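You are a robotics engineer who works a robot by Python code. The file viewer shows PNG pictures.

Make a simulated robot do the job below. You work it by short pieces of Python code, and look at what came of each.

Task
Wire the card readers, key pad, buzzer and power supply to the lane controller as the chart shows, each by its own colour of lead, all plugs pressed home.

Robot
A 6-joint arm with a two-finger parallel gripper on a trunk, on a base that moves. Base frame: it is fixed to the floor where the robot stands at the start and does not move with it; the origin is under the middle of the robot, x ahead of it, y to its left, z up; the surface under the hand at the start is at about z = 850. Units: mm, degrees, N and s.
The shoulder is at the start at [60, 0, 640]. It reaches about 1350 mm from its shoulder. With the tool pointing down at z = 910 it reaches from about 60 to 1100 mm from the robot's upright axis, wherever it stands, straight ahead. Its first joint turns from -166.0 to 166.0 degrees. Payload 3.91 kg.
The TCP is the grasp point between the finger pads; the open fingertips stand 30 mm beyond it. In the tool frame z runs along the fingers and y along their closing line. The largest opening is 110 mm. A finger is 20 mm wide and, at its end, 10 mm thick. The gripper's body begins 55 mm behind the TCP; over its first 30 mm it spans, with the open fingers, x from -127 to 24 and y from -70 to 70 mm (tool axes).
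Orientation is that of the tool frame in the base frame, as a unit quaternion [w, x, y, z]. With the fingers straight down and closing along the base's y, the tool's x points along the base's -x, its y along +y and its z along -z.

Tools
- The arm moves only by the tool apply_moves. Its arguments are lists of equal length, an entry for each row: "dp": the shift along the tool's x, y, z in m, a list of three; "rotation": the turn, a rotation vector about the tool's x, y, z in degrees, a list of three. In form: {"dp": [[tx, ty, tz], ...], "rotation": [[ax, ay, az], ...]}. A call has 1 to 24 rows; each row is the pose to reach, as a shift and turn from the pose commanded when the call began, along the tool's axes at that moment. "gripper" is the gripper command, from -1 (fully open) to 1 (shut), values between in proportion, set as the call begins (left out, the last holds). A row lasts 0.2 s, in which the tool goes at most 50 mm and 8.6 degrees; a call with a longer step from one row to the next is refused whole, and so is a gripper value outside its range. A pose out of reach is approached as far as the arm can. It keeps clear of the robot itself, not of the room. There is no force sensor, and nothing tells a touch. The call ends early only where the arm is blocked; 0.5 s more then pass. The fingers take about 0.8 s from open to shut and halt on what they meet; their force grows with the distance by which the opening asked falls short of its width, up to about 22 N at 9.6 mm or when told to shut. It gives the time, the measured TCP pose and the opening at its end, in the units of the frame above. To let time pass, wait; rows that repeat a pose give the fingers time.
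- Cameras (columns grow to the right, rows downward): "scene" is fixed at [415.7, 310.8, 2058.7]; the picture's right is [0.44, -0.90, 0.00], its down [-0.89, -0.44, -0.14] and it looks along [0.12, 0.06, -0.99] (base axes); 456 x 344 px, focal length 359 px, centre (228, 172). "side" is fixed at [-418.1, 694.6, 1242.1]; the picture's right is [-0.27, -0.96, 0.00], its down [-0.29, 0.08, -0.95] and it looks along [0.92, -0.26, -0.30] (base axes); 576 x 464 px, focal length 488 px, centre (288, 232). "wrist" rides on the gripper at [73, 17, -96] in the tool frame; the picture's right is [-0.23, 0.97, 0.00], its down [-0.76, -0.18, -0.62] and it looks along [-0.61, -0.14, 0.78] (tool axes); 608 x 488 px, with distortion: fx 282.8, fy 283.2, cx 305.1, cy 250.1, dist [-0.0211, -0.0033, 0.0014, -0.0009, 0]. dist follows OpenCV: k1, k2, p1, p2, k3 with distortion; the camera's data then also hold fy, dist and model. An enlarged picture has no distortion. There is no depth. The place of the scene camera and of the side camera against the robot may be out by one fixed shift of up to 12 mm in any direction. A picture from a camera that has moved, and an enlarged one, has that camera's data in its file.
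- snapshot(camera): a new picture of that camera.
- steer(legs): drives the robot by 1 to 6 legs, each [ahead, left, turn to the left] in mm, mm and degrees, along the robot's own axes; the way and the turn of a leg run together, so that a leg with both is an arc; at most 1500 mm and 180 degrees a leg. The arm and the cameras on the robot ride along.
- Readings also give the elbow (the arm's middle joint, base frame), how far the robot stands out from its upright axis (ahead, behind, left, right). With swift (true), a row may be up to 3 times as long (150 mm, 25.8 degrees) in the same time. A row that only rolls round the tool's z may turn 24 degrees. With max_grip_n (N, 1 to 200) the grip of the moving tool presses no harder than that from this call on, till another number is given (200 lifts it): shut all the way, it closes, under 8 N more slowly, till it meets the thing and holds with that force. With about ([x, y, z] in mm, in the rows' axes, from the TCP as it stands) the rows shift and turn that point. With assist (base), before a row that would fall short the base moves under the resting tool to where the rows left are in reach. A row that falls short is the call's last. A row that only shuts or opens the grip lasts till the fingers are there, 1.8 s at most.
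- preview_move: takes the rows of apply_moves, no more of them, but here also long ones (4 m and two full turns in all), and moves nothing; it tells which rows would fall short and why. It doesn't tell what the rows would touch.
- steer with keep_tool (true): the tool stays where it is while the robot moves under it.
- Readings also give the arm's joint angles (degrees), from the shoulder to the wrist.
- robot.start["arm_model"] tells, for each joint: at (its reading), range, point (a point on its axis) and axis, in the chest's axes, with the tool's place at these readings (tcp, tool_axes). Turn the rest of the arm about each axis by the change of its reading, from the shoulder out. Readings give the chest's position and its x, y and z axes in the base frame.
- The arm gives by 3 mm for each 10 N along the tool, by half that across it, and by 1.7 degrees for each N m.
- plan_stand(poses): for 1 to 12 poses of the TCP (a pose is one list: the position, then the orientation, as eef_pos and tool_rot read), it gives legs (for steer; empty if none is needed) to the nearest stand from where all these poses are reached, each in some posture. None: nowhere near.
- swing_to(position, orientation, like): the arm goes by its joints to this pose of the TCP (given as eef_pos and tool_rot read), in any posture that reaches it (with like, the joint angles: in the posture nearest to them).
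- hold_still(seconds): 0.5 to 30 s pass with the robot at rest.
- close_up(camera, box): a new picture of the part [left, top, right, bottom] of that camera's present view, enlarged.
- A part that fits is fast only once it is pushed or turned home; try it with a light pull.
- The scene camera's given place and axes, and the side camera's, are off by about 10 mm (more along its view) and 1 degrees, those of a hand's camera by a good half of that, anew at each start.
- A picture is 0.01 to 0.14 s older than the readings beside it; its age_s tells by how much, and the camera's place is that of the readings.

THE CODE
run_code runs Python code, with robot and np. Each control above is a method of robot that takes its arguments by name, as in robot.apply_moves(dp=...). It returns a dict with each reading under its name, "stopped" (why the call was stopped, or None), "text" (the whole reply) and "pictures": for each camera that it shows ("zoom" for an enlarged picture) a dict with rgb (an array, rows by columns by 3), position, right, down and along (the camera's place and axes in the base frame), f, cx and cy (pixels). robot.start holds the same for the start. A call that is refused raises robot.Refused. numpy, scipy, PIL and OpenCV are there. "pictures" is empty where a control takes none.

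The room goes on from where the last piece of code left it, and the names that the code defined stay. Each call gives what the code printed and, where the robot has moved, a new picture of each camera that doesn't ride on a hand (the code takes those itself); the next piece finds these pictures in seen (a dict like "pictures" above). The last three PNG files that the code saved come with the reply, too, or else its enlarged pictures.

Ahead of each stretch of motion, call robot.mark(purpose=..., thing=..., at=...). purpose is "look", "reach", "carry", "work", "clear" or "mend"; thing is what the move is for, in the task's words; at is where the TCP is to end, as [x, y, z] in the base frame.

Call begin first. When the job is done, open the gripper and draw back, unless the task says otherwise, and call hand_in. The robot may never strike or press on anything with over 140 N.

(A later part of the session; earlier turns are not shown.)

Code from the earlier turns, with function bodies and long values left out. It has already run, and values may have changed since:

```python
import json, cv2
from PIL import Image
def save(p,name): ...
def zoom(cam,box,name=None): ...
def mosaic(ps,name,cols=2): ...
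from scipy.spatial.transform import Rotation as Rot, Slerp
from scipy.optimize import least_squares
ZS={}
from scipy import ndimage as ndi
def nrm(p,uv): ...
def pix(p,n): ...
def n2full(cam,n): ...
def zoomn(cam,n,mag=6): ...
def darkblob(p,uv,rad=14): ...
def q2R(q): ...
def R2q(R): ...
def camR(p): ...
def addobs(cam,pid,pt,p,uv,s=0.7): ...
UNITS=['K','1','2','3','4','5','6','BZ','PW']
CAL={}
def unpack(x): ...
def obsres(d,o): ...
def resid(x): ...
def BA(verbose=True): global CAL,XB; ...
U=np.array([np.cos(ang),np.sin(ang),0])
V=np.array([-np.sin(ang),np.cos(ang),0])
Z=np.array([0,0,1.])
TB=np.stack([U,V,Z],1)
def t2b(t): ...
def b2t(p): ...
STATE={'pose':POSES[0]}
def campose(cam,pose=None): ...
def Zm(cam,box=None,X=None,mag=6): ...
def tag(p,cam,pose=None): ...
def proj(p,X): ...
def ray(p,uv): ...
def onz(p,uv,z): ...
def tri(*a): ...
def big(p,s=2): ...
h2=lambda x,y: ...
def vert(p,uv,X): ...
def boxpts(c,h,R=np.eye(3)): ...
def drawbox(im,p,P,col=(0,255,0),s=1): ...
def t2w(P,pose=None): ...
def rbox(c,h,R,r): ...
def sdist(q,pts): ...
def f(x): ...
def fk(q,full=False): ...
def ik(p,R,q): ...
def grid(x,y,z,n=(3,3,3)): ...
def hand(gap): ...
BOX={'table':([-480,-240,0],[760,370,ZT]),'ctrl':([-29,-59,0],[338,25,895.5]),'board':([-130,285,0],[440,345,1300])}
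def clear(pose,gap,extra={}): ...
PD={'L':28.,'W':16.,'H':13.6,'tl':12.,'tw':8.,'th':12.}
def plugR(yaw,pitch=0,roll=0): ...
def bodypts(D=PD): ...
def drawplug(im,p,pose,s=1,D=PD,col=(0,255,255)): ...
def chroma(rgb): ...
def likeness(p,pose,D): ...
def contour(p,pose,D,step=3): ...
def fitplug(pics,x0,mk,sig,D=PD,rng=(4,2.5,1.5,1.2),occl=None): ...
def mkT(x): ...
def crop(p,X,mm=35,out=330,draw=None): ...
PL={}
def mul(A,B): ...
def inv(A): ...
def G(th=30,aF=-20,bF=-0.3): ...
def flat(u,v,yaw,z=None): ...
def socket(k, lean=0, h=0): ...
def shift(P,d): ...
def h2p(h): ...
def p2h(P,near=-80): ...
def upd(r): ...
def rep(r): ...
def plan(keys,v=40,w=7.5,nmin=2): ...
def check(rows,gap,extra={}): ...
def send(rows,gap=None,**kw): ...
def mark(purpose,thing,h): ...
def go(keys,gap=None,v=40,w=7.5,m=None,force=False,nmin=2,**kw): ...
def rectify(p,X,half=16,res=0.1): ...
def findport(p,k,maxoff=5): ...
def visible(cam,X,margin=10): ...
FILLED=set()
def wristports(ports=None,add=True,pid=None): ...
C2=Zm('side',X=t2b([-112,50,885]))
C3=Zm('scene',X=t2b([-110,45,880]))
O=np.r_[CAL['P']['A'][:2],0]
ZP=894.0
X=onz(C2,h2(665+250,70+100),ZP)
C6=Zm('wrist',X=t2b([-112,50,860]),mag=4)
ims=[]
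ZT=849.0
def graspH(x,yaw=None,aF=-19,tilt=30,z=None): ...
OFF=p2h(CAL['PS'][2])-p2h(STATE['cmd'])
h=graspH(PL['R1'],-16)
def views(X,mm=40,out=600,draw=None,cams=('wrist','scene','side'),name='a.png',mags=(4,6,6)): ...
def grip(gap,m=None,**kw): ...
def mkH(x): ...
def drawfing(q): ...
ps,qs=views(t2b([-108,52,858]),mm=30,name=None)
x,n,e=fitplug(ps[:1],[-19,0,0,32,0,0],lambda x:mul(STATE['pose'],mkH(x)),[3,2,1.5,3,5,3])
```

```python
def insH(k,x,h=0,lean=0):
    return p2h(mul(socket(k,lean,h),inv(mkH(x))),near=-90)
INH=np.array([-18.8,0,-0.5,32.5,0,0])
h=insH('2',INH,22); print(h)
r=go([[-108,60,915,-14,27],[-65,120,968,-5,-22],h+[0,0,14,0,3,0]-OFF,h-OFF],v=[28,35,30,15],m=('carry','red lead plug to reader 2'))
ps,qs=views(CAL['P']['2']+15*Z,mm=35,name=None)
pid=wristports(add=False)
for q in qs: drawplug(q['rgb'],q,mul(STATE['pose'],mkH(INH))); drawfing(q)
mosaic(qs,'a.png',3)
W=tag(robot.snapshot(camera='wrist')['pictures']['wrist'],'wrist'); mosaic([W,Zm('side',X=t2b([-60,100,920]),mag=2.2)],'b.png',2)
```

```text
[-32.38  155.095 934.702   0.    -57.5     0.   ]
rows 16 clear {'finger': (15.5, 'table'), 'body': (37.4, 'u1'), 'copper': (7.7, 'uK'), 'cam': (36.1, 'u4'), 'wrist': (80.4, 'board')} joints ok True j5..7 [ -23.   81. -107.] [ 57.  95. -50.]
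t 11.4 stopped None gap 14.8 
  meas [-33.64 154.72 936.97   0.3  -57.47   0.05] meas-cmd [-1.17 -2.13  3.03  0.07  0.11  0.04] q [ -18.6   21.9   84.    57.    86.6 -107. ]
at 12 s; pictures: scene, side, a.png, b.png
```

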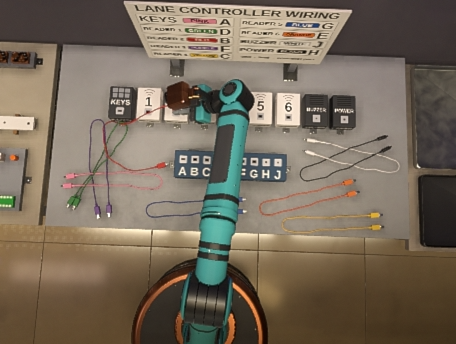

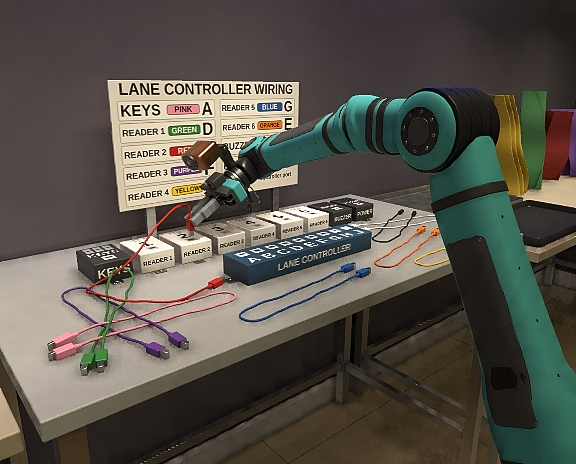

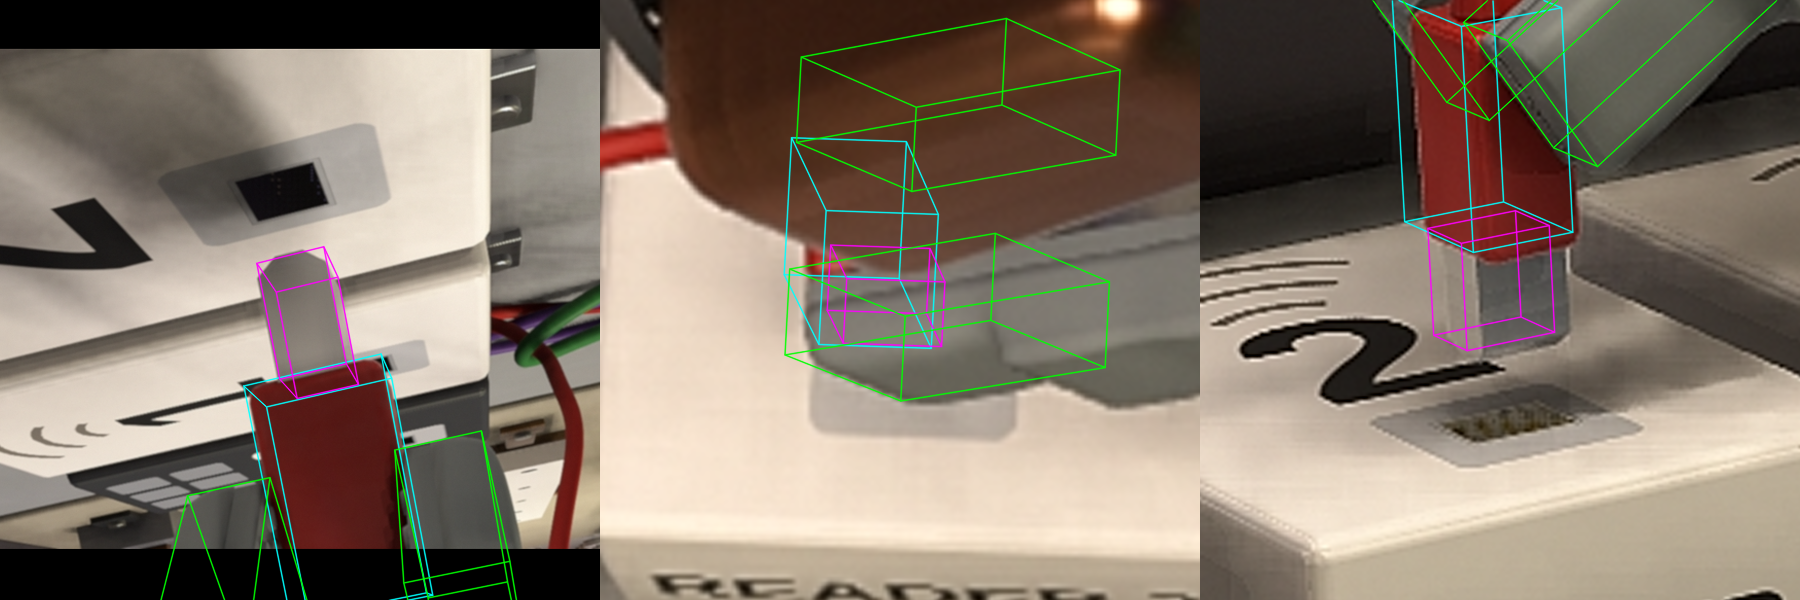

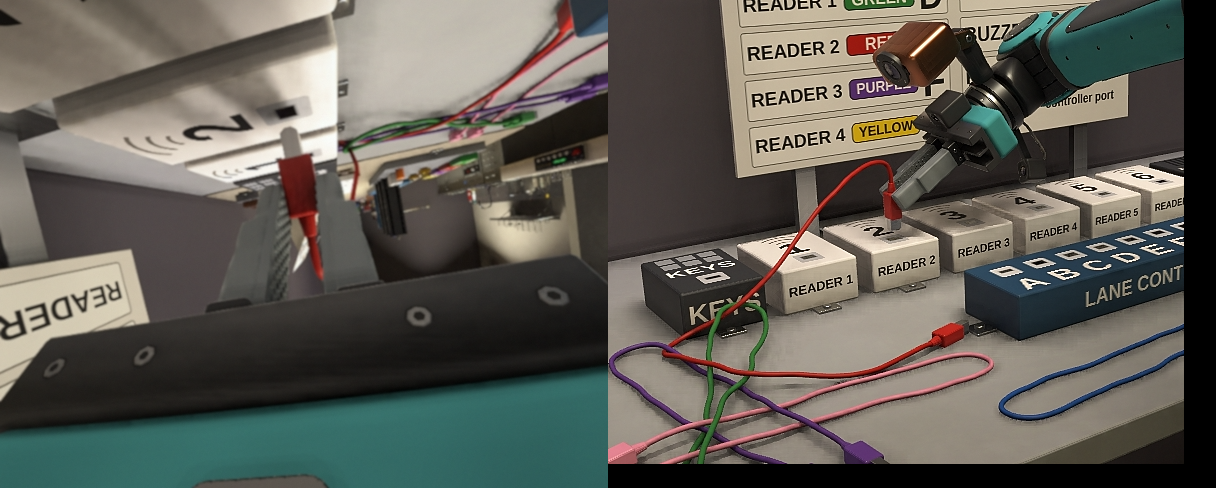

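```python
PORTSZ={'A':(13.2,5.7),'K':(13.2,5.7),'H':(5.7,5.7),'PW':(5.7,5.7),'J':(3.9,3.9),'BZ':(3.9,3.9)}
def findport2(p,k,half=24):
    X=CAL['P'][k]; im,uu,vv=rectify(p,X,half,0.1); g=ndi.gaussian_filter(im.astype(float).mean(2),1.0)
    a,b=PORTSZ.get(k,(13.0,9.0))
    inner=ndi.uniform_filter(g,(int(b*8),int(a*8))); outer=ndi.uniform_filter(g,(int(b*10+70),int(a*10+70)))
    sc=(outer-inner)*((abs(uu)<half-12)&(abs(vv)<6)); j=np.unravel_index(np.argmax(sc),sc.shape)
    near=(abs(uu-uu[j])<a/2+4)&(abs(vv-vv[j])<b/2+4); lo=inner[j]; hi=np.percentile(g[near],75)
    L,n=ndi.label((g<lo+0.5*(hi-lo))&near); m=ndi.binary_fill_holes(L==L[j])
    return np.array([uu[m].mean(),vv[m].mean(),uu[m].std()*12**.5,vv[m].std()*12**.5]),im
def edgepts(p,pose,Lk,D,r_,skip=None):
    c,R=campose(p['cam'],p['pose']); sc=p['f']/((pose[0]-c)@R[:,2])
    P,N=contour(p,pose,D,max(2,0.8*sc)); q=proj(p,t2w(P,pose)); ts=np.linspace(-r_*sc,r_*sc,41)
    S=q[:,None]+ts[None,:,None]*N[:,None]; v=ndi.map_coordinates(Lk,[S[...,1],S[...,0]],order=1,mode='constant',cval=np.nan)
    ok=(v[:,:5].mean(1)>.5)&(v[:,-5:].mean(1)<.3)&np.isfinite(v).all(1)
    if skip is not None: ok&=~skip(t2w(P,pose),c)
    v=np.nan_to_num(v); g=np.maximum(-np.diff(v,axis=1),0)**2; t=(g*(ts[1:]+ts[:-1])/2).sum(1)/(g.sum(1)+1e-9)
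    return P[ok],N[ok],(q+t[:,None]*N)[ok],sc
def fingerocc(hp,gap):
    def skip(X,c):
        a=(X-hp[0])@hp[1]; b=(c-hp[0])@hp[1]; d=b-a; d/=np.linalg.norm(d,axis=1)[:,None]
        T=a[:,None]+np.linspace(0,60,61)[None,:,None]*d[:,None]
        return ((abs(T[...,0])<11.2)&(T[...,2]<31.2)&(abs(T[...,1])>gap/2-1.6)&(abs(T[...,1])<gap/2+np.where(T[...,2]<0,16,11))).any(1)
    return skip
def locate(k,x0,D=PD,sig=(1.5,1,0.8,1.5,2,1.2),show=True,pts=None,pics=None,useport=True):
    hp0=STATE['pose']; X=mul(hp0,mkH(x0))[0]
    pw,pd_,pk=pics or (Zm('wrist',X=X+2*Z,mag=4.5),Zm('side',X=X),Zm('wrist',X=CAL['P'][k],mag=6))
    for p in (pw,pk): p['pose']=hp0
    if useport is True:
        b,_=findport2(pk,k); uvp=proj(pk,CAL['P'][k]+b[0]*U+b[1]*V); print('port in wrist',np.round(b,2))
    def HP_(y): return hp0[0]+y[6:9],hp0[1]@Rot.from_rotvec(np.radians(y[9:12])).as_matrix()
    y0=np.r_[x0,np.zeros(6)]; y=y0.copy(); sg=np.r_[sig,[1.3]*3,[0.2]*3]
    Lw=likeness(pw,mul(hp0,mkH(x0)),D); Ld=likeness(pd_,mul(hp0,mkH(x0)),D)
    for r_ in (3.5,2.5,1.5,1.0,1.0):
        hp=HP_(y); pl=mul(hp,mkH(y[:6])); pw['pose']=hp; sk=fingerocc(hp,D['W'])
        M=[(pw,)+edgepts(pw,pl,Lw,D,min(r_,2),sk),(pd_,)+edgepts(pd_,pl,Ld,D,r_,sk)]
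        def f(y):
            hp=HP_(y); pl=mul(hp,mkH(y[:6])); pw['pose']=pk['pose']=hp
            r=[((proj(p,t2w(P,pl))-Q)*N).sum(1)/(0.6+0.15*sc) for p,P,N,Q,sc in M if len(P)]
            if useport is True: r.append((proj(pk,CAL['P'][k])-uvp)/1.0)
            for c,P,uv,s_ in pts or []:
                p={'w':pw,'d':pd_,'k':pk}[c]; r.append((proj(p,CAL['P'][k] if P is None else t2w(P,pl))-uv)/s_)
            return np.concatenate(r+[(y-y0)/sg])
        s=least_squares(f,y,loss='soft_l1'); y=s.x
    f(y); hp=HP_(y); pl=mul(hp,mkH(y[:6])); tip=t2w([D['tl'],0,0],pl)
    print('n',[len(m[1]) for m in M],'inhand',np.round(y[:6],2),'true-meas',np.round(p2h(hp)-p2h(hp0),2),'true-cmd',np.round(p2h(hp)-p2h(STATE['cmd']),2))
    print('tip-socket',np.round(TB.T@(tip-CAL['P'][k]),2),'axis lean uv deg',np.round(np.degrees(TB.T@pl[1][:,0])[:2],2),'b dir',np.round(np.degrees(np.arctan2(*(TB.T@pl[1][:,2])[[1,0]])),2))
    if show:
        qs=[]
        for p,m in zip((pw,pd_),M):
            q=crop(p,tip+7*Z,24,800); drawplug(q['rgb'],q,pl,D=D); a,b_=PORTSZ.get(k,(13,9))
            drawbox(q['rgb'],q,boxpts(CAL['P'][k],np.array([a/2,b_/2,0]),TB),(0,255,0))
            for Q in m[3]: cv2.circle(q['rgb'],tuple(np.round(pix(q,nrm(p,Q))).astype(int)),2,(255,255,0),-1)
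            qs.append(q)
        mosaic(qs,'a.png',2); STATE['qs']=qs
    STATE['pics']=(pw,pd_,pk)
    return y[:6],hp
INH2,hp=locate('2',INH)
```

```text
port in wrist [-6.58  1.42 15.03 11.56]
n [35, 55] inhand [-18.86   0.27   0.45  31.79   0.21   3.27] true-meas [ 2.   -0.83 -1.73 -0.14  0.1  -0.15] true-cmd [ 0.83 -2.96  1.3  -0.07  0.21 -0.11]
tip-socket [ 0.26 -0.85  9.48] axis lean uv deg [0.85 0.16] b dir -3.02
at 12 s; pictures: a.png
```

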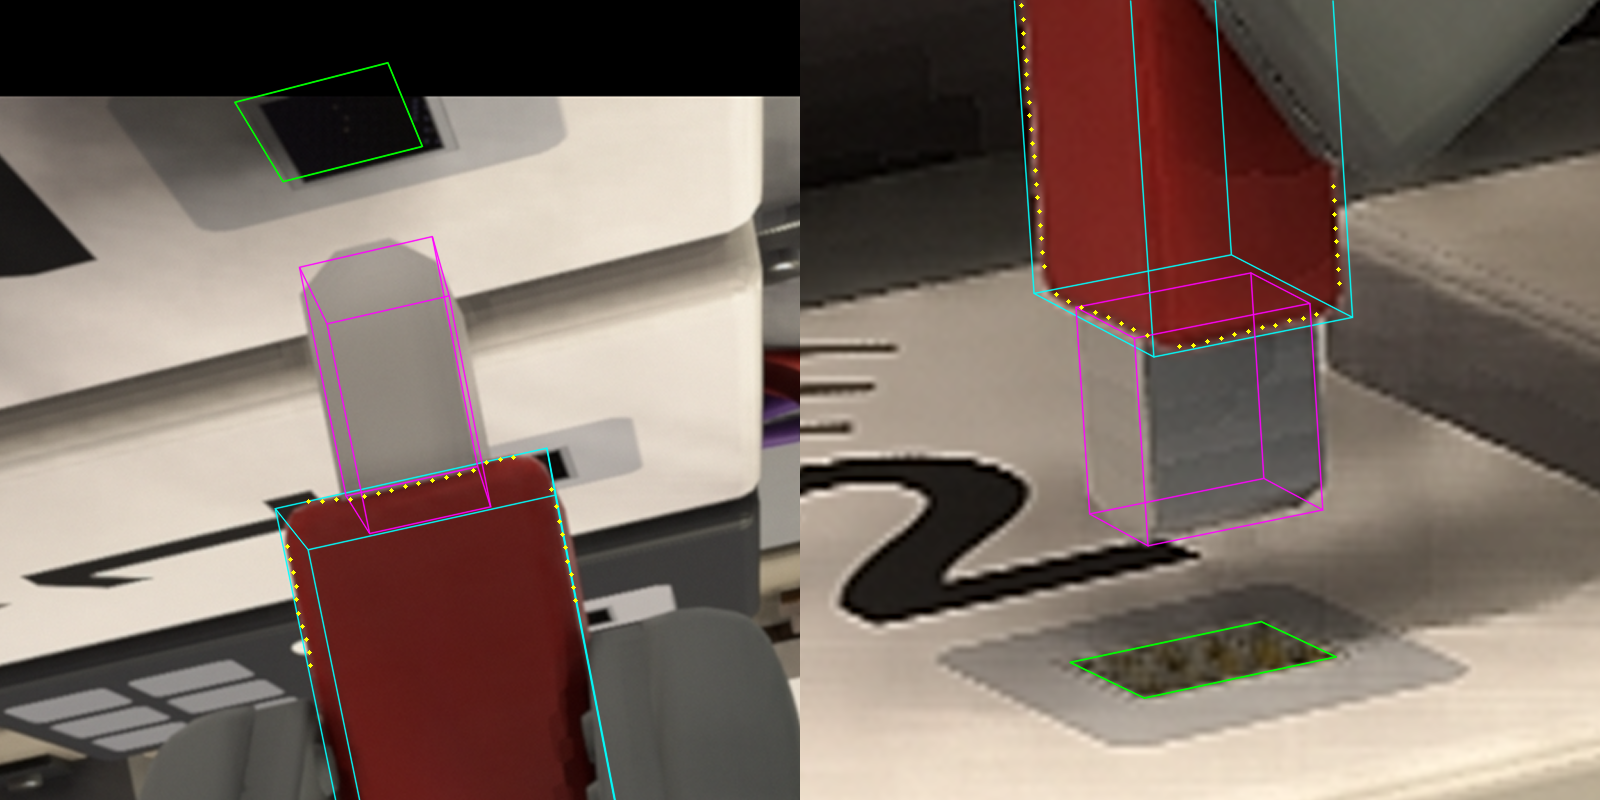

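```python
def findport2(p,k,half=24):
    X=CAL['P'][k]; im,uu,vv=rectify(p,X,half,0.1); g=ndi.gaussian_filter(im.astype(float).mean(2),1.0)
    a,b=PORTSZ.get(k,(13.0,9.0))
    inner=ndi.uniform_filter(g,(int(b*7),int(a*7))); outer=ndi.uniform_filter(g,(int(b*10+70),int(a*10+70)))
    sc=(outer-inner)/(inner+25)*((abs(uu)<half-10)&(abs(vv)<5)); j=np.unravel_index(np.argmax(sc),sc.shape)
    near=(abs(uu-uu[j])<a/2+4)&(abs(vv-vv[j])<b/2+4); lo=inner[j]; hi=np.percentile(g[near],70)
    L,n=ndi.label((g<lo+0.33*(hi-lo))&near); m=ndi.binary_fill_holes(L==L[j])
    return np.array([uu[m].mean(),vv[m].mean(),uu[m].std()*12**.5,vv[m].std()*12**.5]),im
pics=STATE['pics']
for W_,H_ in ((16,13),(16,13.5),(16,14),(15.6,13.5)):
    print(W_,H_); locate('2',INH,D={**PD,'W':W_,'H':H_},pics=pics,show=False)
pk=pics[2]; pk['pose']=STATE['pose']; b,im=findport2(pk,'2')
INH2,hp=locate('2',INH,D={**PD,'H':13.5},sig=(1.5,1,0.8,1.5,2,0.3),pics=pics)
mosaic([pk,im],'b.png',2)
```

```text
16 13
port in wrist [-7.17  0.64 14.05  9.98]
n [34, 55] inhand [-18.78   0.16   0.02  31.52   0.43   3.57] true-meas [ 1.89 -0.04 -2.01 -0.06  0.08 -0.06] true-cmd [ 0.73 -2.18  1.02  0.01  0.18 -0.02]
tip-socket [ 0.72 -0.03  9.28] axis lean uv deg [1.09 0.43] b dir -3.32
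16 13.5
port in wrist [-7.17  0.64 14.05  9.98]
n [36, 56] inhand [-18.81   0.24   0.33  31.71   0.83   4.7 ] true-meas [ 2.33 -0.16 -1.89  0.02  0.02  0.08] true-cmd [ 1.17 -2.29  1.14  0.09  0.13  0.12]
tip-socket [0.71 0.21 9.37] axis lean uv deg [0.84 0.9 ] b dir -4.49
16 14
port in wrist [-7.17  0.64 14.05  9.98]
n [35, 56] inhand [-18.75   0.41   0.23  31.22   1.44   8.7 ] true-meas [ 2.25 -0.17 -1.94  0.05  0.01  0.12] true-cmd [ 1.08 -2.3   1.09  0.13  0.11  0.16]
tip-socket [0.99 0.72 9.39] axis lean uv deg [1.31 1.54] b dir -8.49
15.6 13.5
port in wrist [-7.17  0.64 14.05  9.98]
n [35, 55] inhand [-18.54   0.07  -0.78  31.84   0.42   2.24] true-meas [ 1.3  -0.   -2.26 -0.04  0.04  0.  ] true-cmd [ 0.14 -2.14  0.77  0.03  0.15  0.04]
tip-socket [ 0.74 -0.06  9.28] axis lean uv deg [0.73 0.45] b dir -2.03
port in wrist [-7.17  0.64 14.05  9.98]
n [34, 56] inhand [-18.77   0.07   0.22  32.01   0.86   2.91] true-meas [ 2.27 -0.13 -1.9  -0.02  0.03  0.05] true-cmd [ 1.1  -2.27  1.13  0.05  0.14  0.09]
tip-socket [0.6  0.07 9.4 ] axis lean uv deg [0.55 0.92] b dir -2.72
at 12 s; pictures: a.png, b.png
```

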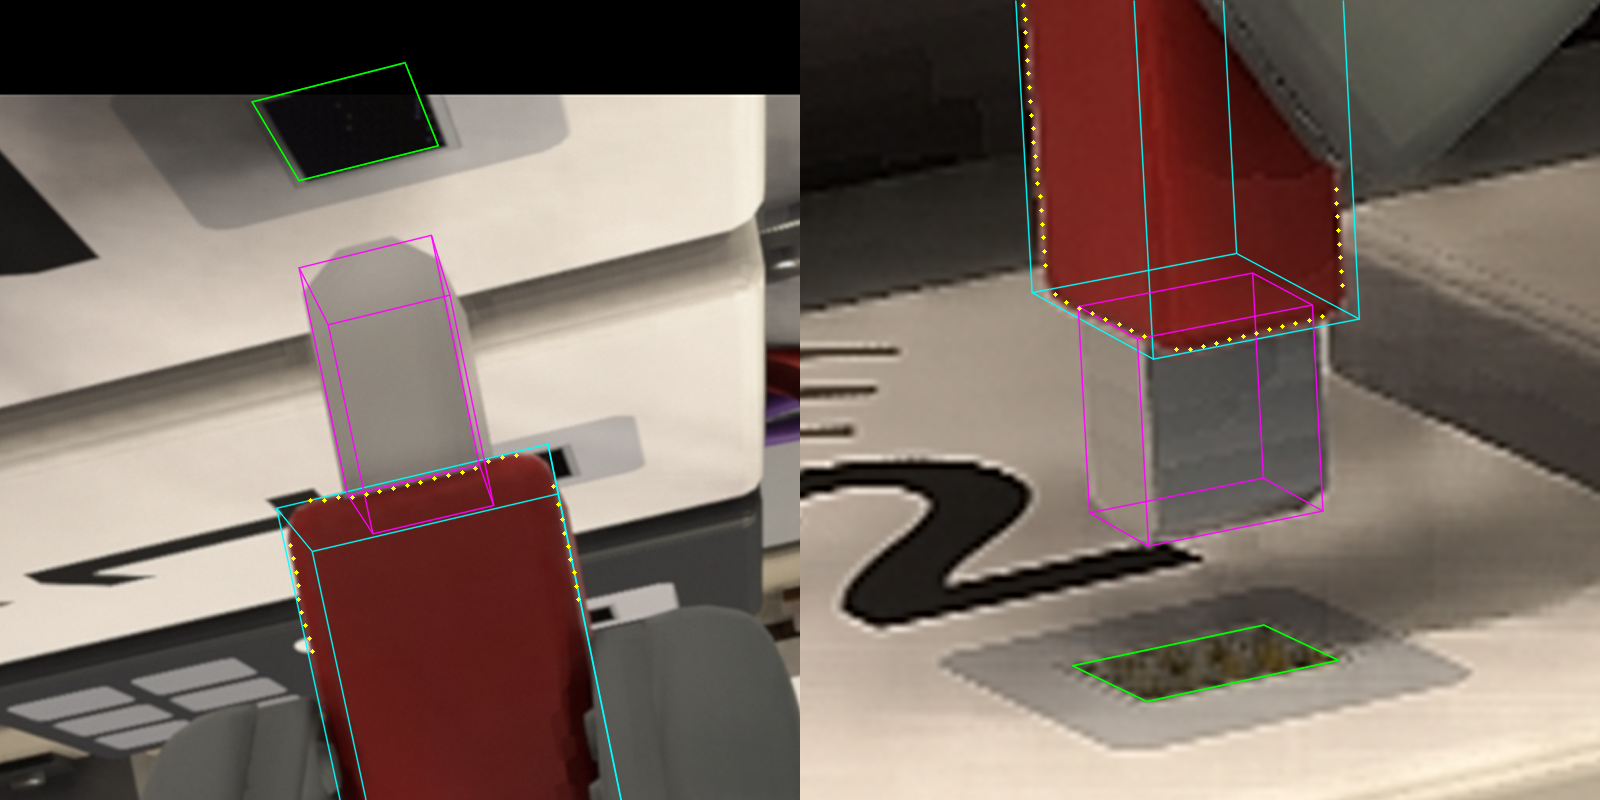

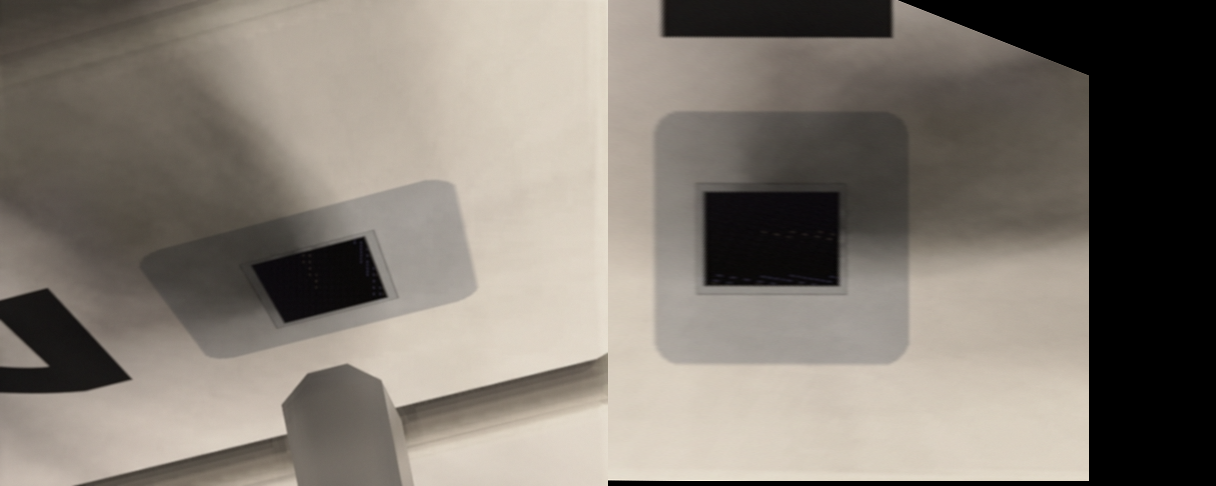

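```python
def findport2(p,k,half=24):
    X=CAL['P'][k]; im,uu,vv=rectify(p,X,half,0.1); g=ndi.gaussian_filter(im.astype(float).mean(2),1.0)
    a,b=PORTSZ.get(k,(13.0,9.0))
    inner=ndi.uniform_filter(g,(int(b*7),int(a*7))); outer=ndi.uniform_filter(g,(int(b*10+70),int(a*10+70)))
    sc=(outer-inner)/(inner+25)*((abs(uu)<half-10)&(abs(vv)<5)); j=list(np.unravel_index(np.argmax(sc),sc.shape)); j=[float(j[0]),float(j[1])]
    lg=np.log(g+15); sz=[0,0]
    for it in range(3):
        for ax,(L,Wd) in enumerate(((b,a),(a,b))):
            c=int(round(j[1-ax])); w=max(3,int(Wd*10*(0.3 if a>8 else 0.12)))
            pr=lg[:,c-w:c+w+1].mean(1) if ax==0 else lg[c-w:c+w+1].mean(0)
            d=ndi.gaussian_filter1d(np.gradient(pr),1.0); idx=np.arange(len(d)); es=[]
            for sg in (-1,1):
                m=abs(idx-(j[ax]+sg*L*5))<(25 if it==0 else 12); e=np.argmax(sg*d*m); mm=abs(idx-e)<=6; ww=np.maximum(sg*d,0)*mm; es.append((ww*idx).sum()/ww.sum())
            j[ax]=np.mean(es); sz[ax]=(es[1]-es[0])/10
    return np.array([-half+j[1]/10,half-j[0]/10,sz[1],sz[0]]),im
for W_,H_ in ((15.5,13),(15.2,13),(15.5,12.5),(15,13.3)):
    print(W_,H_); locate('2',INH,D={**PD,'W':W_,'H':H_},pics=pics,show=False)
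INH2,hp=locate('2',INH,D={**PD,'W':15.3},sig=(1.5,1,0.8,1.5,2,0.3),pics=pics)
```

```text
15.5 13
port in wrist [-7.65  0.17 13.29  9.3 ]
n [35, 54] inhand [-18.62   0.13  -0.74  31.52   0.21   1.2 ] true-meas [ 1.43  0.47 -2.39 -0.    0.05  0.02] true-cmd [ 0.26 -1.66  0.64  0.07  0.15  0.06]
tip-socket [1.   0.37 9.07] axis lean uv deg [1.06 0.25] b dir -0.96
15.2 13
port in wrist [-7.65  0.17 13.29  9.3 ]
n [34, 52] inhand [-18.51   0.13  -1.24  31.43  -0.05  -0.05] true-meas [ 0.95  0.53 -2.57  0.    0.04  0.03] true-cmd [-0.22 -1.61  0.46  0.07  0.15  0.07]
tip-socket [1.06 0.29 9.01] axis lean uv deg [ 1.15 -0.01] b dir 0.29
15.5 12.5
port in wrist [-7.65  0.17 13.29  9.3 ]
n [34, 53] inhand [-18.75   0.2   -0.46  31.09   0.     0.37] true-meas [ 1.55  0.47 -2.33  0.01  0.06 -0.  ] true-cmd [ 0.39 -1.66  0.7   0.09  0.17  0.04]
tip-socket [1.1  0.32 9.01] axis lean uv deg [1.51 0.04] b dir -0.09
15 13.3
port in wrist [-7.65  0.17 13.29  9.3 ]
n [34, 50] inhand [-18.36   0.09  -1.75  31.49  -0.09  -0.54] true-meas [ 0.55  0.57 -2.73  0.01  0.03  0.04] true-cmd [-0.62 -1.57  0.3   0.08  0.14  0.08]
tip-socket [1.13 0.26 9.01] axis lean uv deg [ 1.08 -0.04] b dir 0.77
port in wrist [-7.65  0.17 13.29  9.3 ]
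n [34, 54] inhand [-18.57   0.14  -0.97  31.54   0.05   0.06] true-meas [ 1.22  0.49 -2.47  0.01  0.04  0.04] true-cmd [ 0.06 -1.64  0.56  0.08  0.15  0.08]
tip-socket [1.01 0.31 9.04] axis lean uv deg [1.03 0.11] b dir 0.17
at 12 s; pictures: a.png
```

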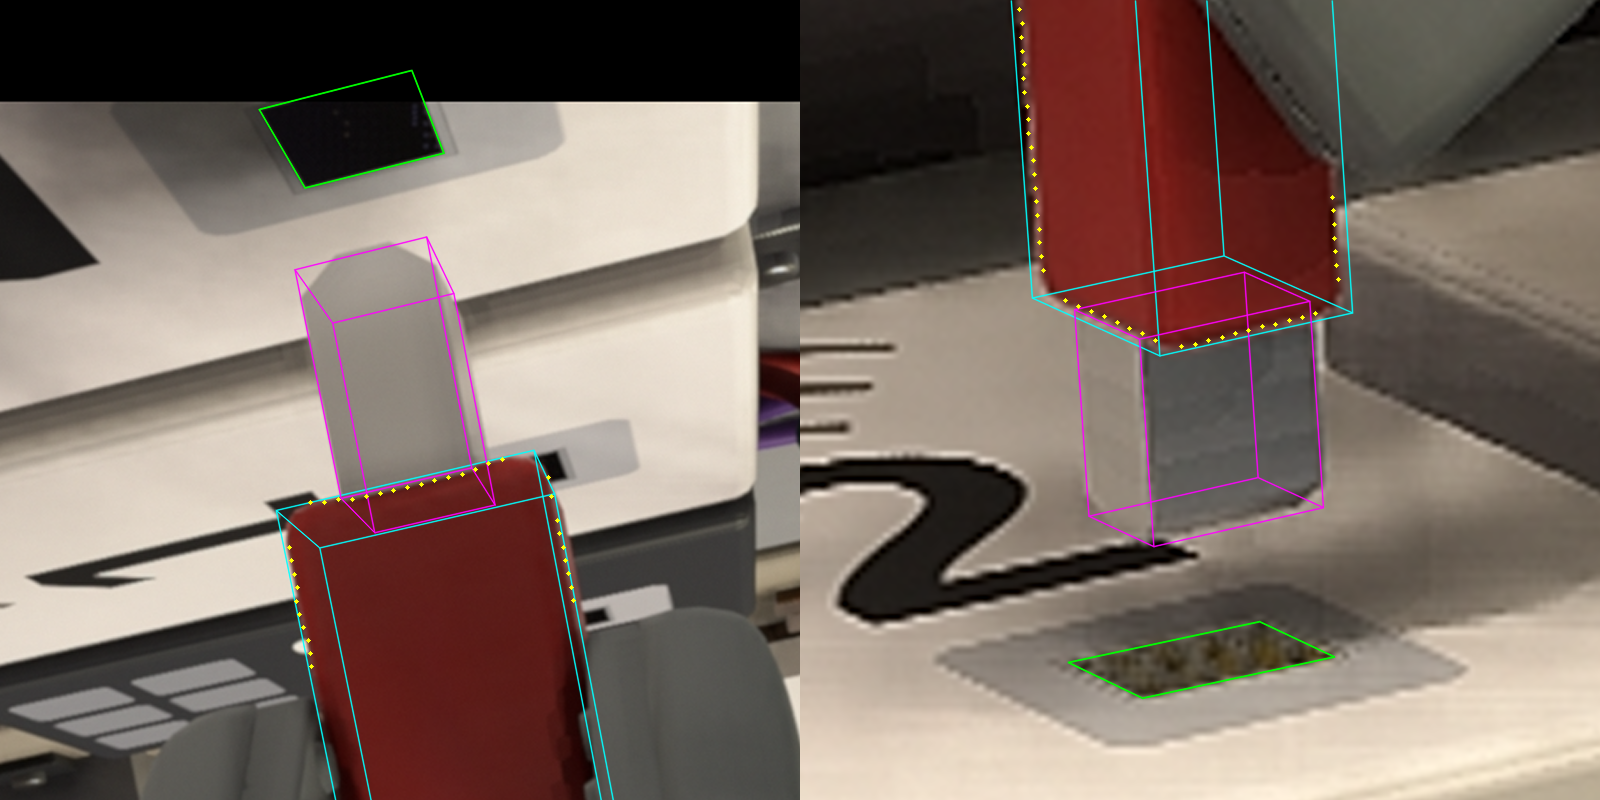

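```python
PD.update(W=15.3,H=13.)
STATE['cmd']=shift(STATE['cmd'],[0.07,-1.7,0.65]); OFF=np.zeros(6)
def aim(k,x,hp,h,lean=0):  # command that puts the held plug at height h, given the true hand pose now
    return insH(k,x,h,lean)+p2h(STATE['cmd'],-90)-p2h(hp,-90)
adj=np.array([-0.15,0,0,0,0,0])
k1=aim('2',INH2,hp,16)+adj; k2=aim('2',INH2,hp,-0.5)+adj; print(k1,k2)
r=go([k1,k2],v=[5,5],m=('work','red plug into reader 2'))
def look(k,name='a.png',mm=26):
    X=CAL['P'][k]+8*Z; ps=[Zm('wrist',X=X,mag=4.5),Zm('side',X=X)]; qs=[crop(p,X,mm,700) for p in ps]; mosaic(qs,name,2); return ps
ps=look('2')
```

```text
[-32.986 154.899 928.568  -0.106 -58.609  -0.187] [-32.986 154.899 912.068  -0.106 -58.609  -0.187]
rows 6 clear {'finger': (9.5, 'u2'), 'body': (41.7, 'u3'), 'copper': (126.8, 'board'), 'cam': (11.2, 'u4'), 'wrist': (70.5, 'u4')} joints ok True j5..7 [  58.   86. -109.] [  58.   87. -107.]
t 14.0 stopped None gap 14.8 
  meas [-34.03 155.   916.31   0.15 -58.9    0.47] meas-cmd [-1.05  0.1   4.24  0.26 -0.29  0.66] q [ -18.3   22.3   86.2   58.7   85.2 -109.3]
at 14 s; pictures: scene, side, a.png
```

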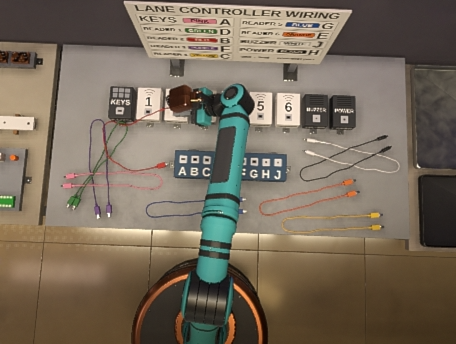

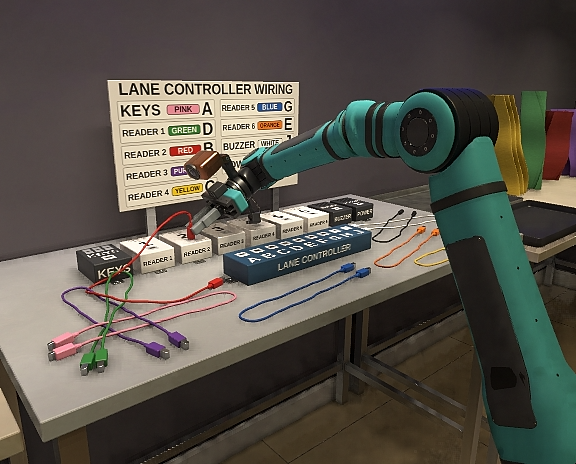

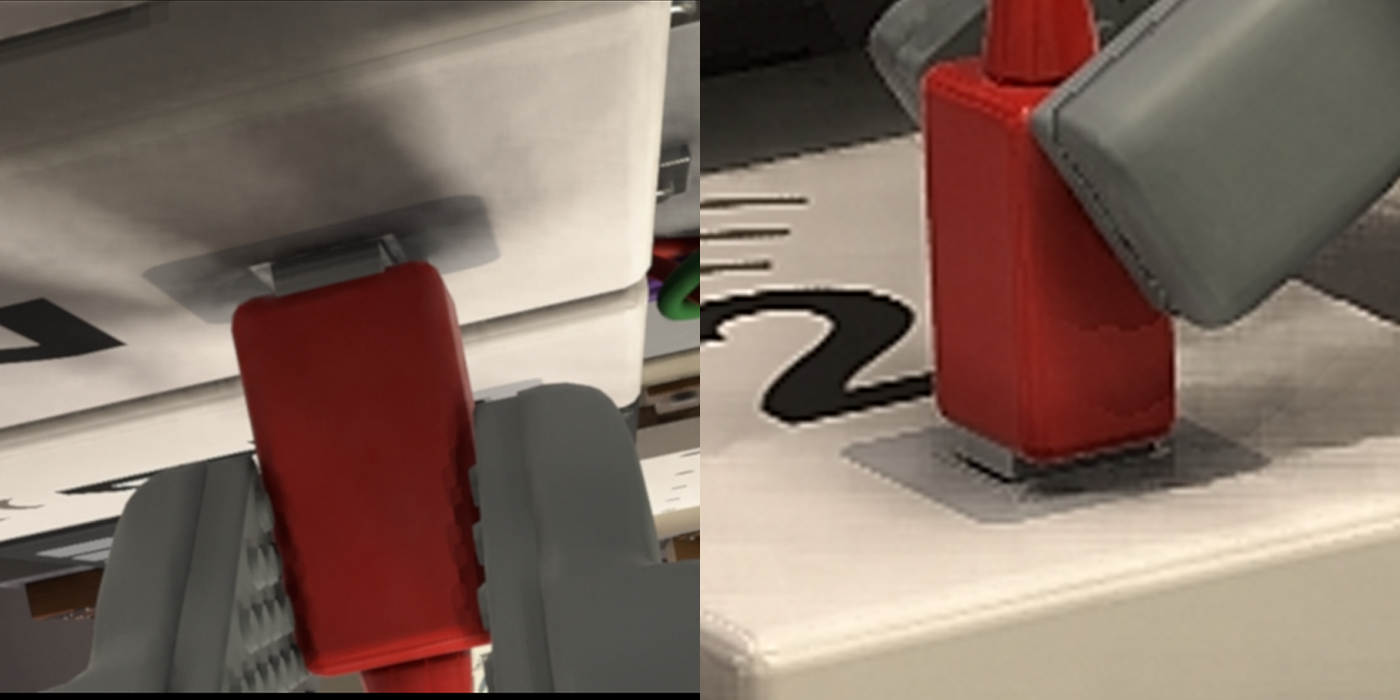

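```python
def depth(k,lean=0,D=PD,h0=1.0,show='a.png',cams=('side',)):
    X=CAL['P'][k]+8*Z; ps=[Zm(c,X=X) for c in cams]
    def mk(x):
        p,R=socket(k,lean,x[0]); return p+x[1]*U+x[2]*V,R@Rot.from_rotvec(np.radians([x[5],x[3],x[4]])).as_matrix()
    x=np.array([h0,0,0,0,0,0.]); x0=x.copy(); Ls=[likeness(p,mk(x),D) for p in ps]; sk=fingerocc(STATE['cmd'],STATE['gap'])
    for r_ in (3,2,1.2,1.0):
        M=[(p,)+edgepts(p,mk(x),L,D,r_,sk) for p,L in zip(ps,Ls)]
        f=lambda y:np.concatenate([((proj(p,t2w(P,mk(y)))-Q)*N).sum(1)/0.8 for p,P,N,Q,sc in M if len(P)]+[(y-x0)/[3,.2,.1,1.5,1,.5]])
        x=least_squares(f,x,loss='soft_l1').x
    print(k,'gap,du,dv,tilts',np.round(x,2),'n',[len(m[1]) for m in M])
    if show:
        q=crop(ps[0],X,22,600); q2=dict(q); q2['rgb']=q['rgb'].copy(); drawplug(q2['rgb'],q2,mk(x),D=D)
        mosaic([crop(Zm('wrist',X=X,mag=5),X-3*Z,22,600),q,q2],show,3)
    return x
depth('2',show=None)
h=p2h(STATE['cmd'],-90)
r=go([h-[0,0,3,0,0,0]],v=3,m=('work','red plug into reader 2'))
depth('2')
```

```text
2 gap,du,dv,tilts [ 1.9   0.26 -0.02  0.8   0.79  0.19] n [46]
rows 2 clear {'finger': (6.5, 'u2'), 'body': (38.7, 'u3'), 'copper': (126.9, 'board'), 'cam': (8.2, 'u4'), 'wrist': (67.5, 'u4')} joints ok True j5..7 [  58.   86. -110.] [  58.   86. -109.]
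t 14.7 stopped None gap 14.8 
  meas [-33.03 154.54 913.71   0.15 -58.9    0.47] meas-cmd [-0.05 -0.36  4.64  0.26 -0.29  0.66] q [ -18.3   22.3   86.4   58.8   85.1 -109.5]
2 gap,du,dv,tilts [-0.04  0.3  -0.02  0.81  0.75  0.07] n [43]
at 15 s; pictures: scene, side, a.png
```

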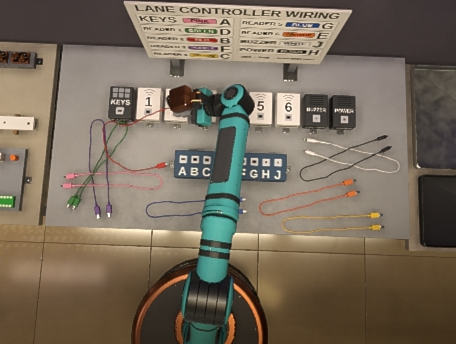

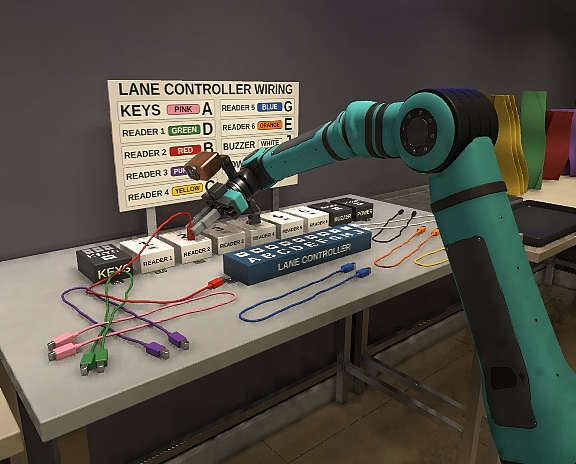

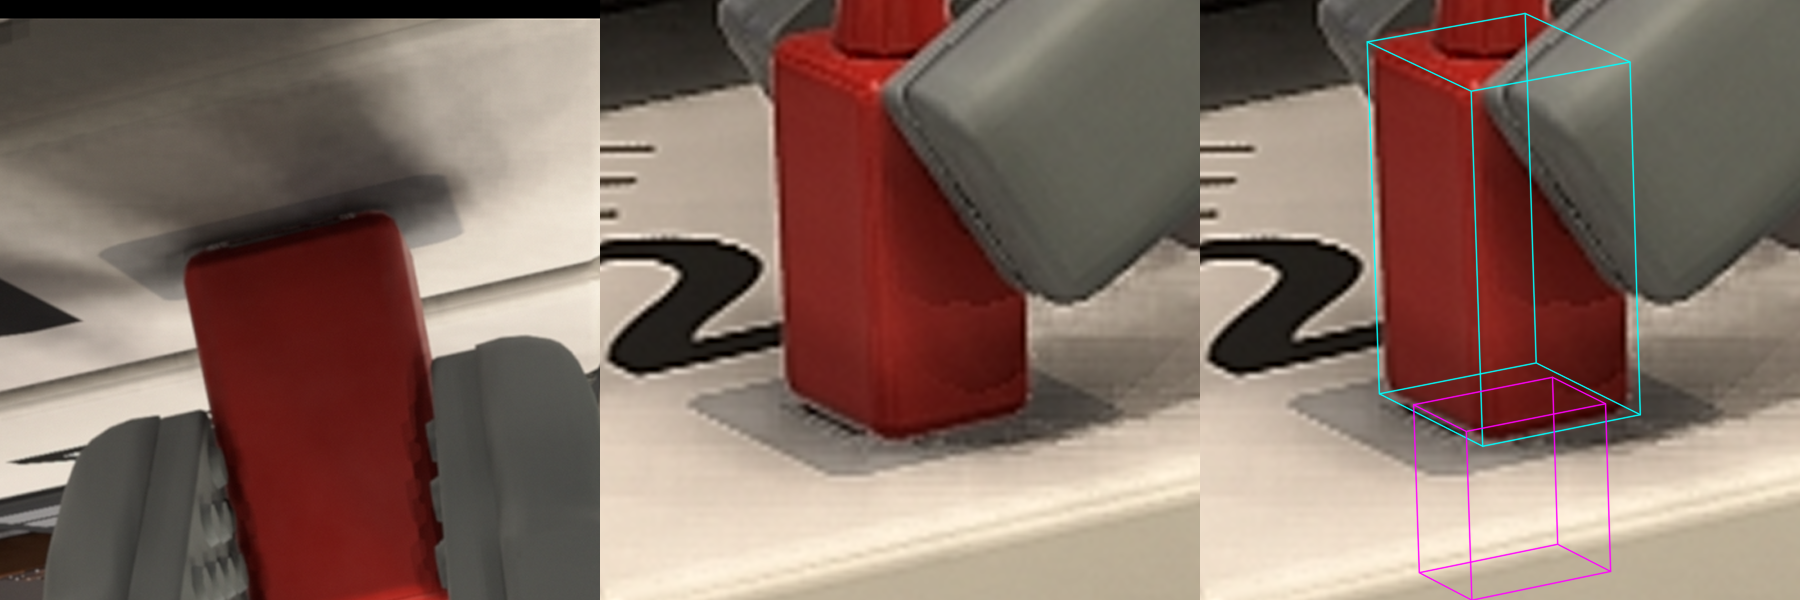

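```python
h=p2h(STATE['cmd'],-90)
r=go([h-[0,0,1.2,0,0,0]],v=3,m=('work','red plug into reader 2'))
depth('2',show='b.png')
r=go([h+[0,0,4.3,0,0,0]],v=3,m=('work','light pull on red plug'))
depth('2')
```

```text
rows 2 clear {'finger': (5.3, 'u2'), 'body': (37.5, 'u3'), 'copper': (126.9, 'board'), 'cam': (7.0, 'u4'), 'wrist': (66.3, 'u4')} joints ok True j5..7 [  58.   85. -110.] [  58.   85. -110.]
t 15.2 stopped None gap 14.8 
  meas [-32.95 154.57 913.72   0.08 -58.93   0.54] meas-cmd [ 0.04 -0.33  5.85  0.19 -0.32  0.73] q [ -18.3   22.3   86.4   58.9   85.1 -109.5]
2 gap,du,dv,tilts [-0.    0.35 -0.03  0.62  0.9   0.06] n [45]
rows 3 clear {'finger': (6.8, 'u2'), 'body': (39.1, 'u3'), 'copper': (126.9, 'board'), 'cam': (8.5, 'u4'), 'wrist': (67.8, 'u4')} joints ok True j5..7 [  58.   86. -109.] [  58.   86. -109.]
t 16.1 stopped None gap 14.8 
  meas [-33.18 154.84 913.66  -0.43 -58.58  -0.3 ] meas-cmd [-0.2  -0.06  0.29 -0.32  0.03 -0.11] q [ -18.4   22.4   86.    58.3   85.4 -109. ]
2 gap,du,dv,tilts [-0.05  0.13 -0.01  0.19  0.44  0.3 ] n [54]
at 16 s; pictures: scene, side, b.png, a.png
```

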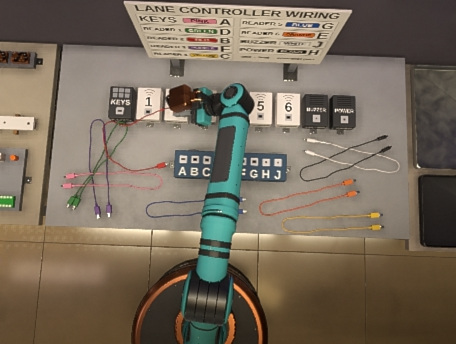

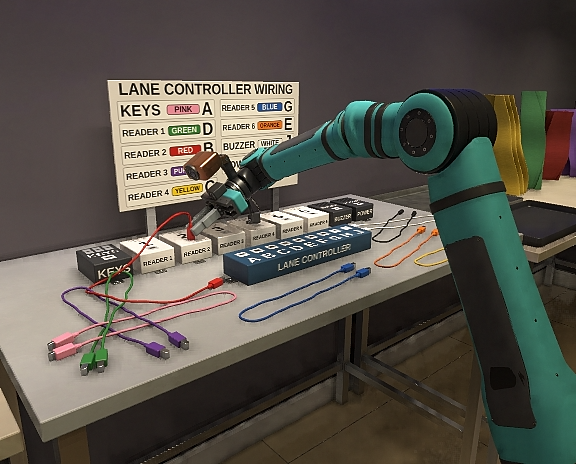

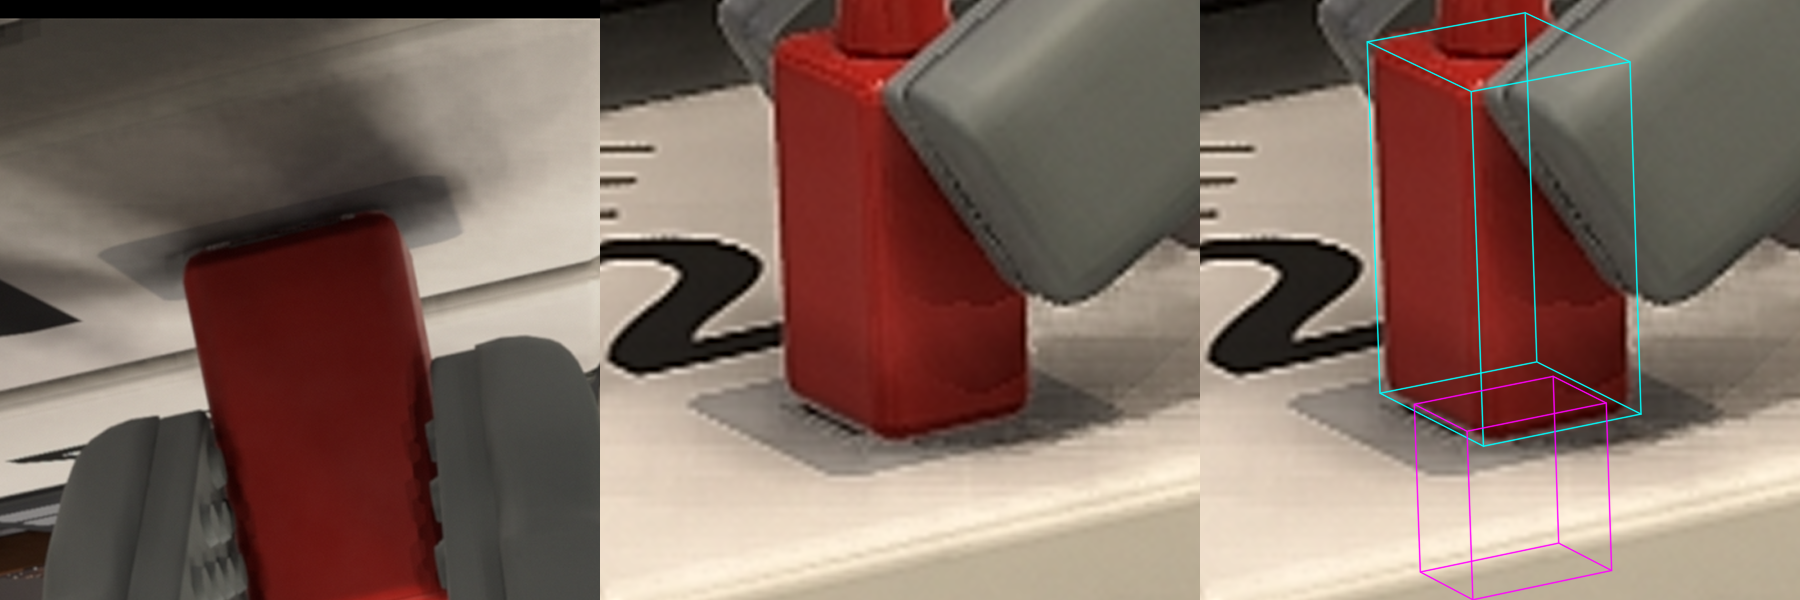

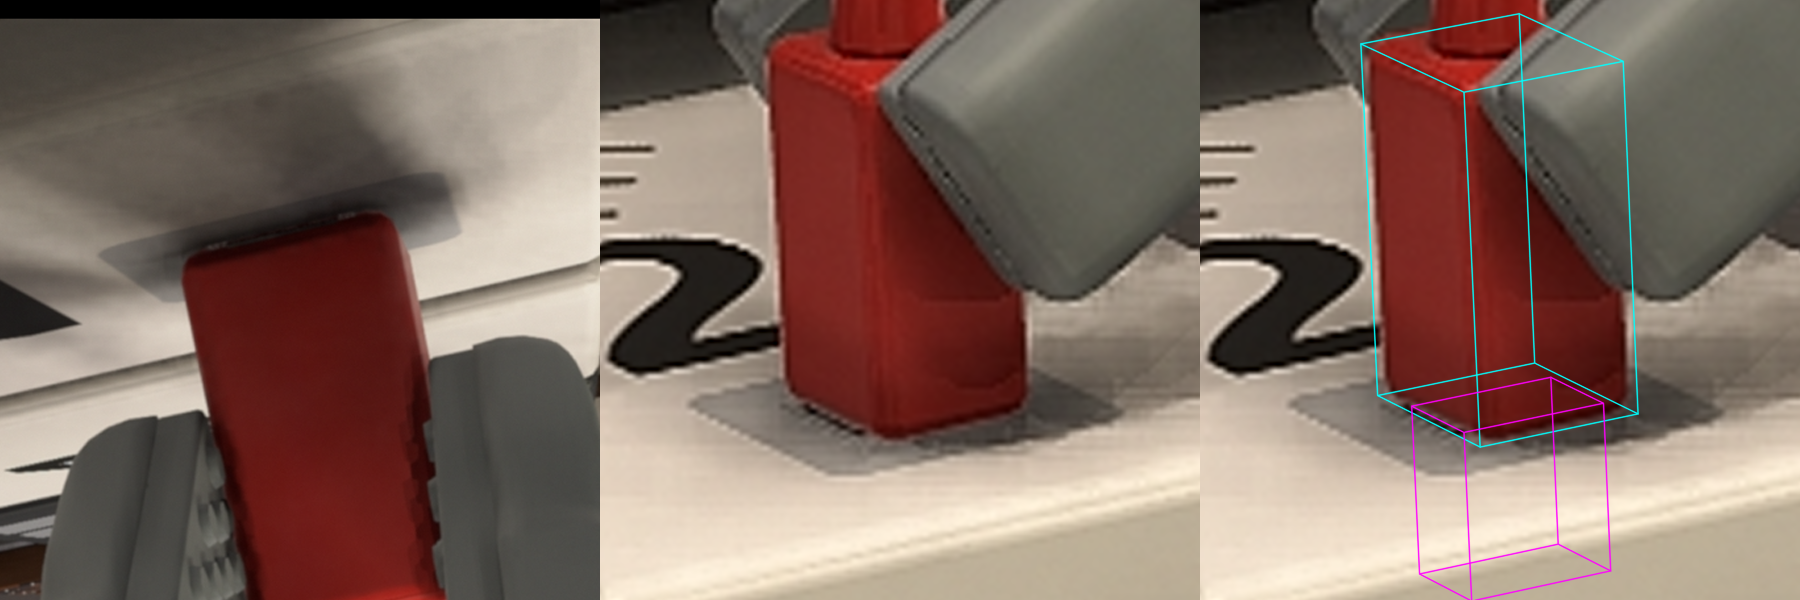

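```python
FILLED.add('2')
def topview(name='a.png',box=(-460,-240,160,260),res=0.45,z=855,mag=3.5):
    nu=int((box[2]-box[0])/res); nv=int((box[3]-box[1])/res); uu,vv=np.meshgrid(box[0]+np.arange(nu)*res,box[3]-np.arange(nv)*res)
    X=O+uu[...,None]*U+vv[...,None]*V+z*Z; out=np.zeros((nv,nu,3),np.uint8)
    su=int(np.ceil((box[2]-box[0])/380)); sv=int(np.ceil((box[3]-box[1])/280))
    for i in range(su):
        for j in range(sv):
            a,b,c,d=nu*i//su,nu*(i+1)//su,nv*j//sv,nv*(j+1)//sv
            p=Zm('scene',X=X[(c+d)//2,(a+b)//2],mag=mag); q=proj(p,X[c:d,a:b]).astype(np.float32)
            out[c:d,a:b]=cv2.remap(p['rgb'],q[...,0],q[...,1],cv2.INTER_CUBIC)
    for u in range(int(np.ceil(box[0]/50))*50,box[2],50):
        x=int((u-box[0])/res); cv2.putText(out,str(u),(x-12,nv-4),0,0.4,(0,255,255),1)
        for v in range(int(np.ceil(box[1]/50))*50,box[3],50): cv2.drawMarker(out,(x,int((box[3]-v)/res)),(0,255,255),cv2.MARKER_CROSS,5)
    for v in range(int(np.ceil(box[1]/50))*50,box[3],50): cv2.putText(out,str(v),(2,int((box[3]-v)/res)+4),0,0.4,(0,255,255),1)
    Image.fromarray(out).save(name); STATE['tv']=(box,res)
def tv(x,y): box,res=STATE['tv']; return np.array([box[0]+x*res,box[3]-y*res])
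topview()
save(Zm('side',[30,190,260,380]),'b.png')
```

```text
at 16 s; pictures: a.png, b.png
```

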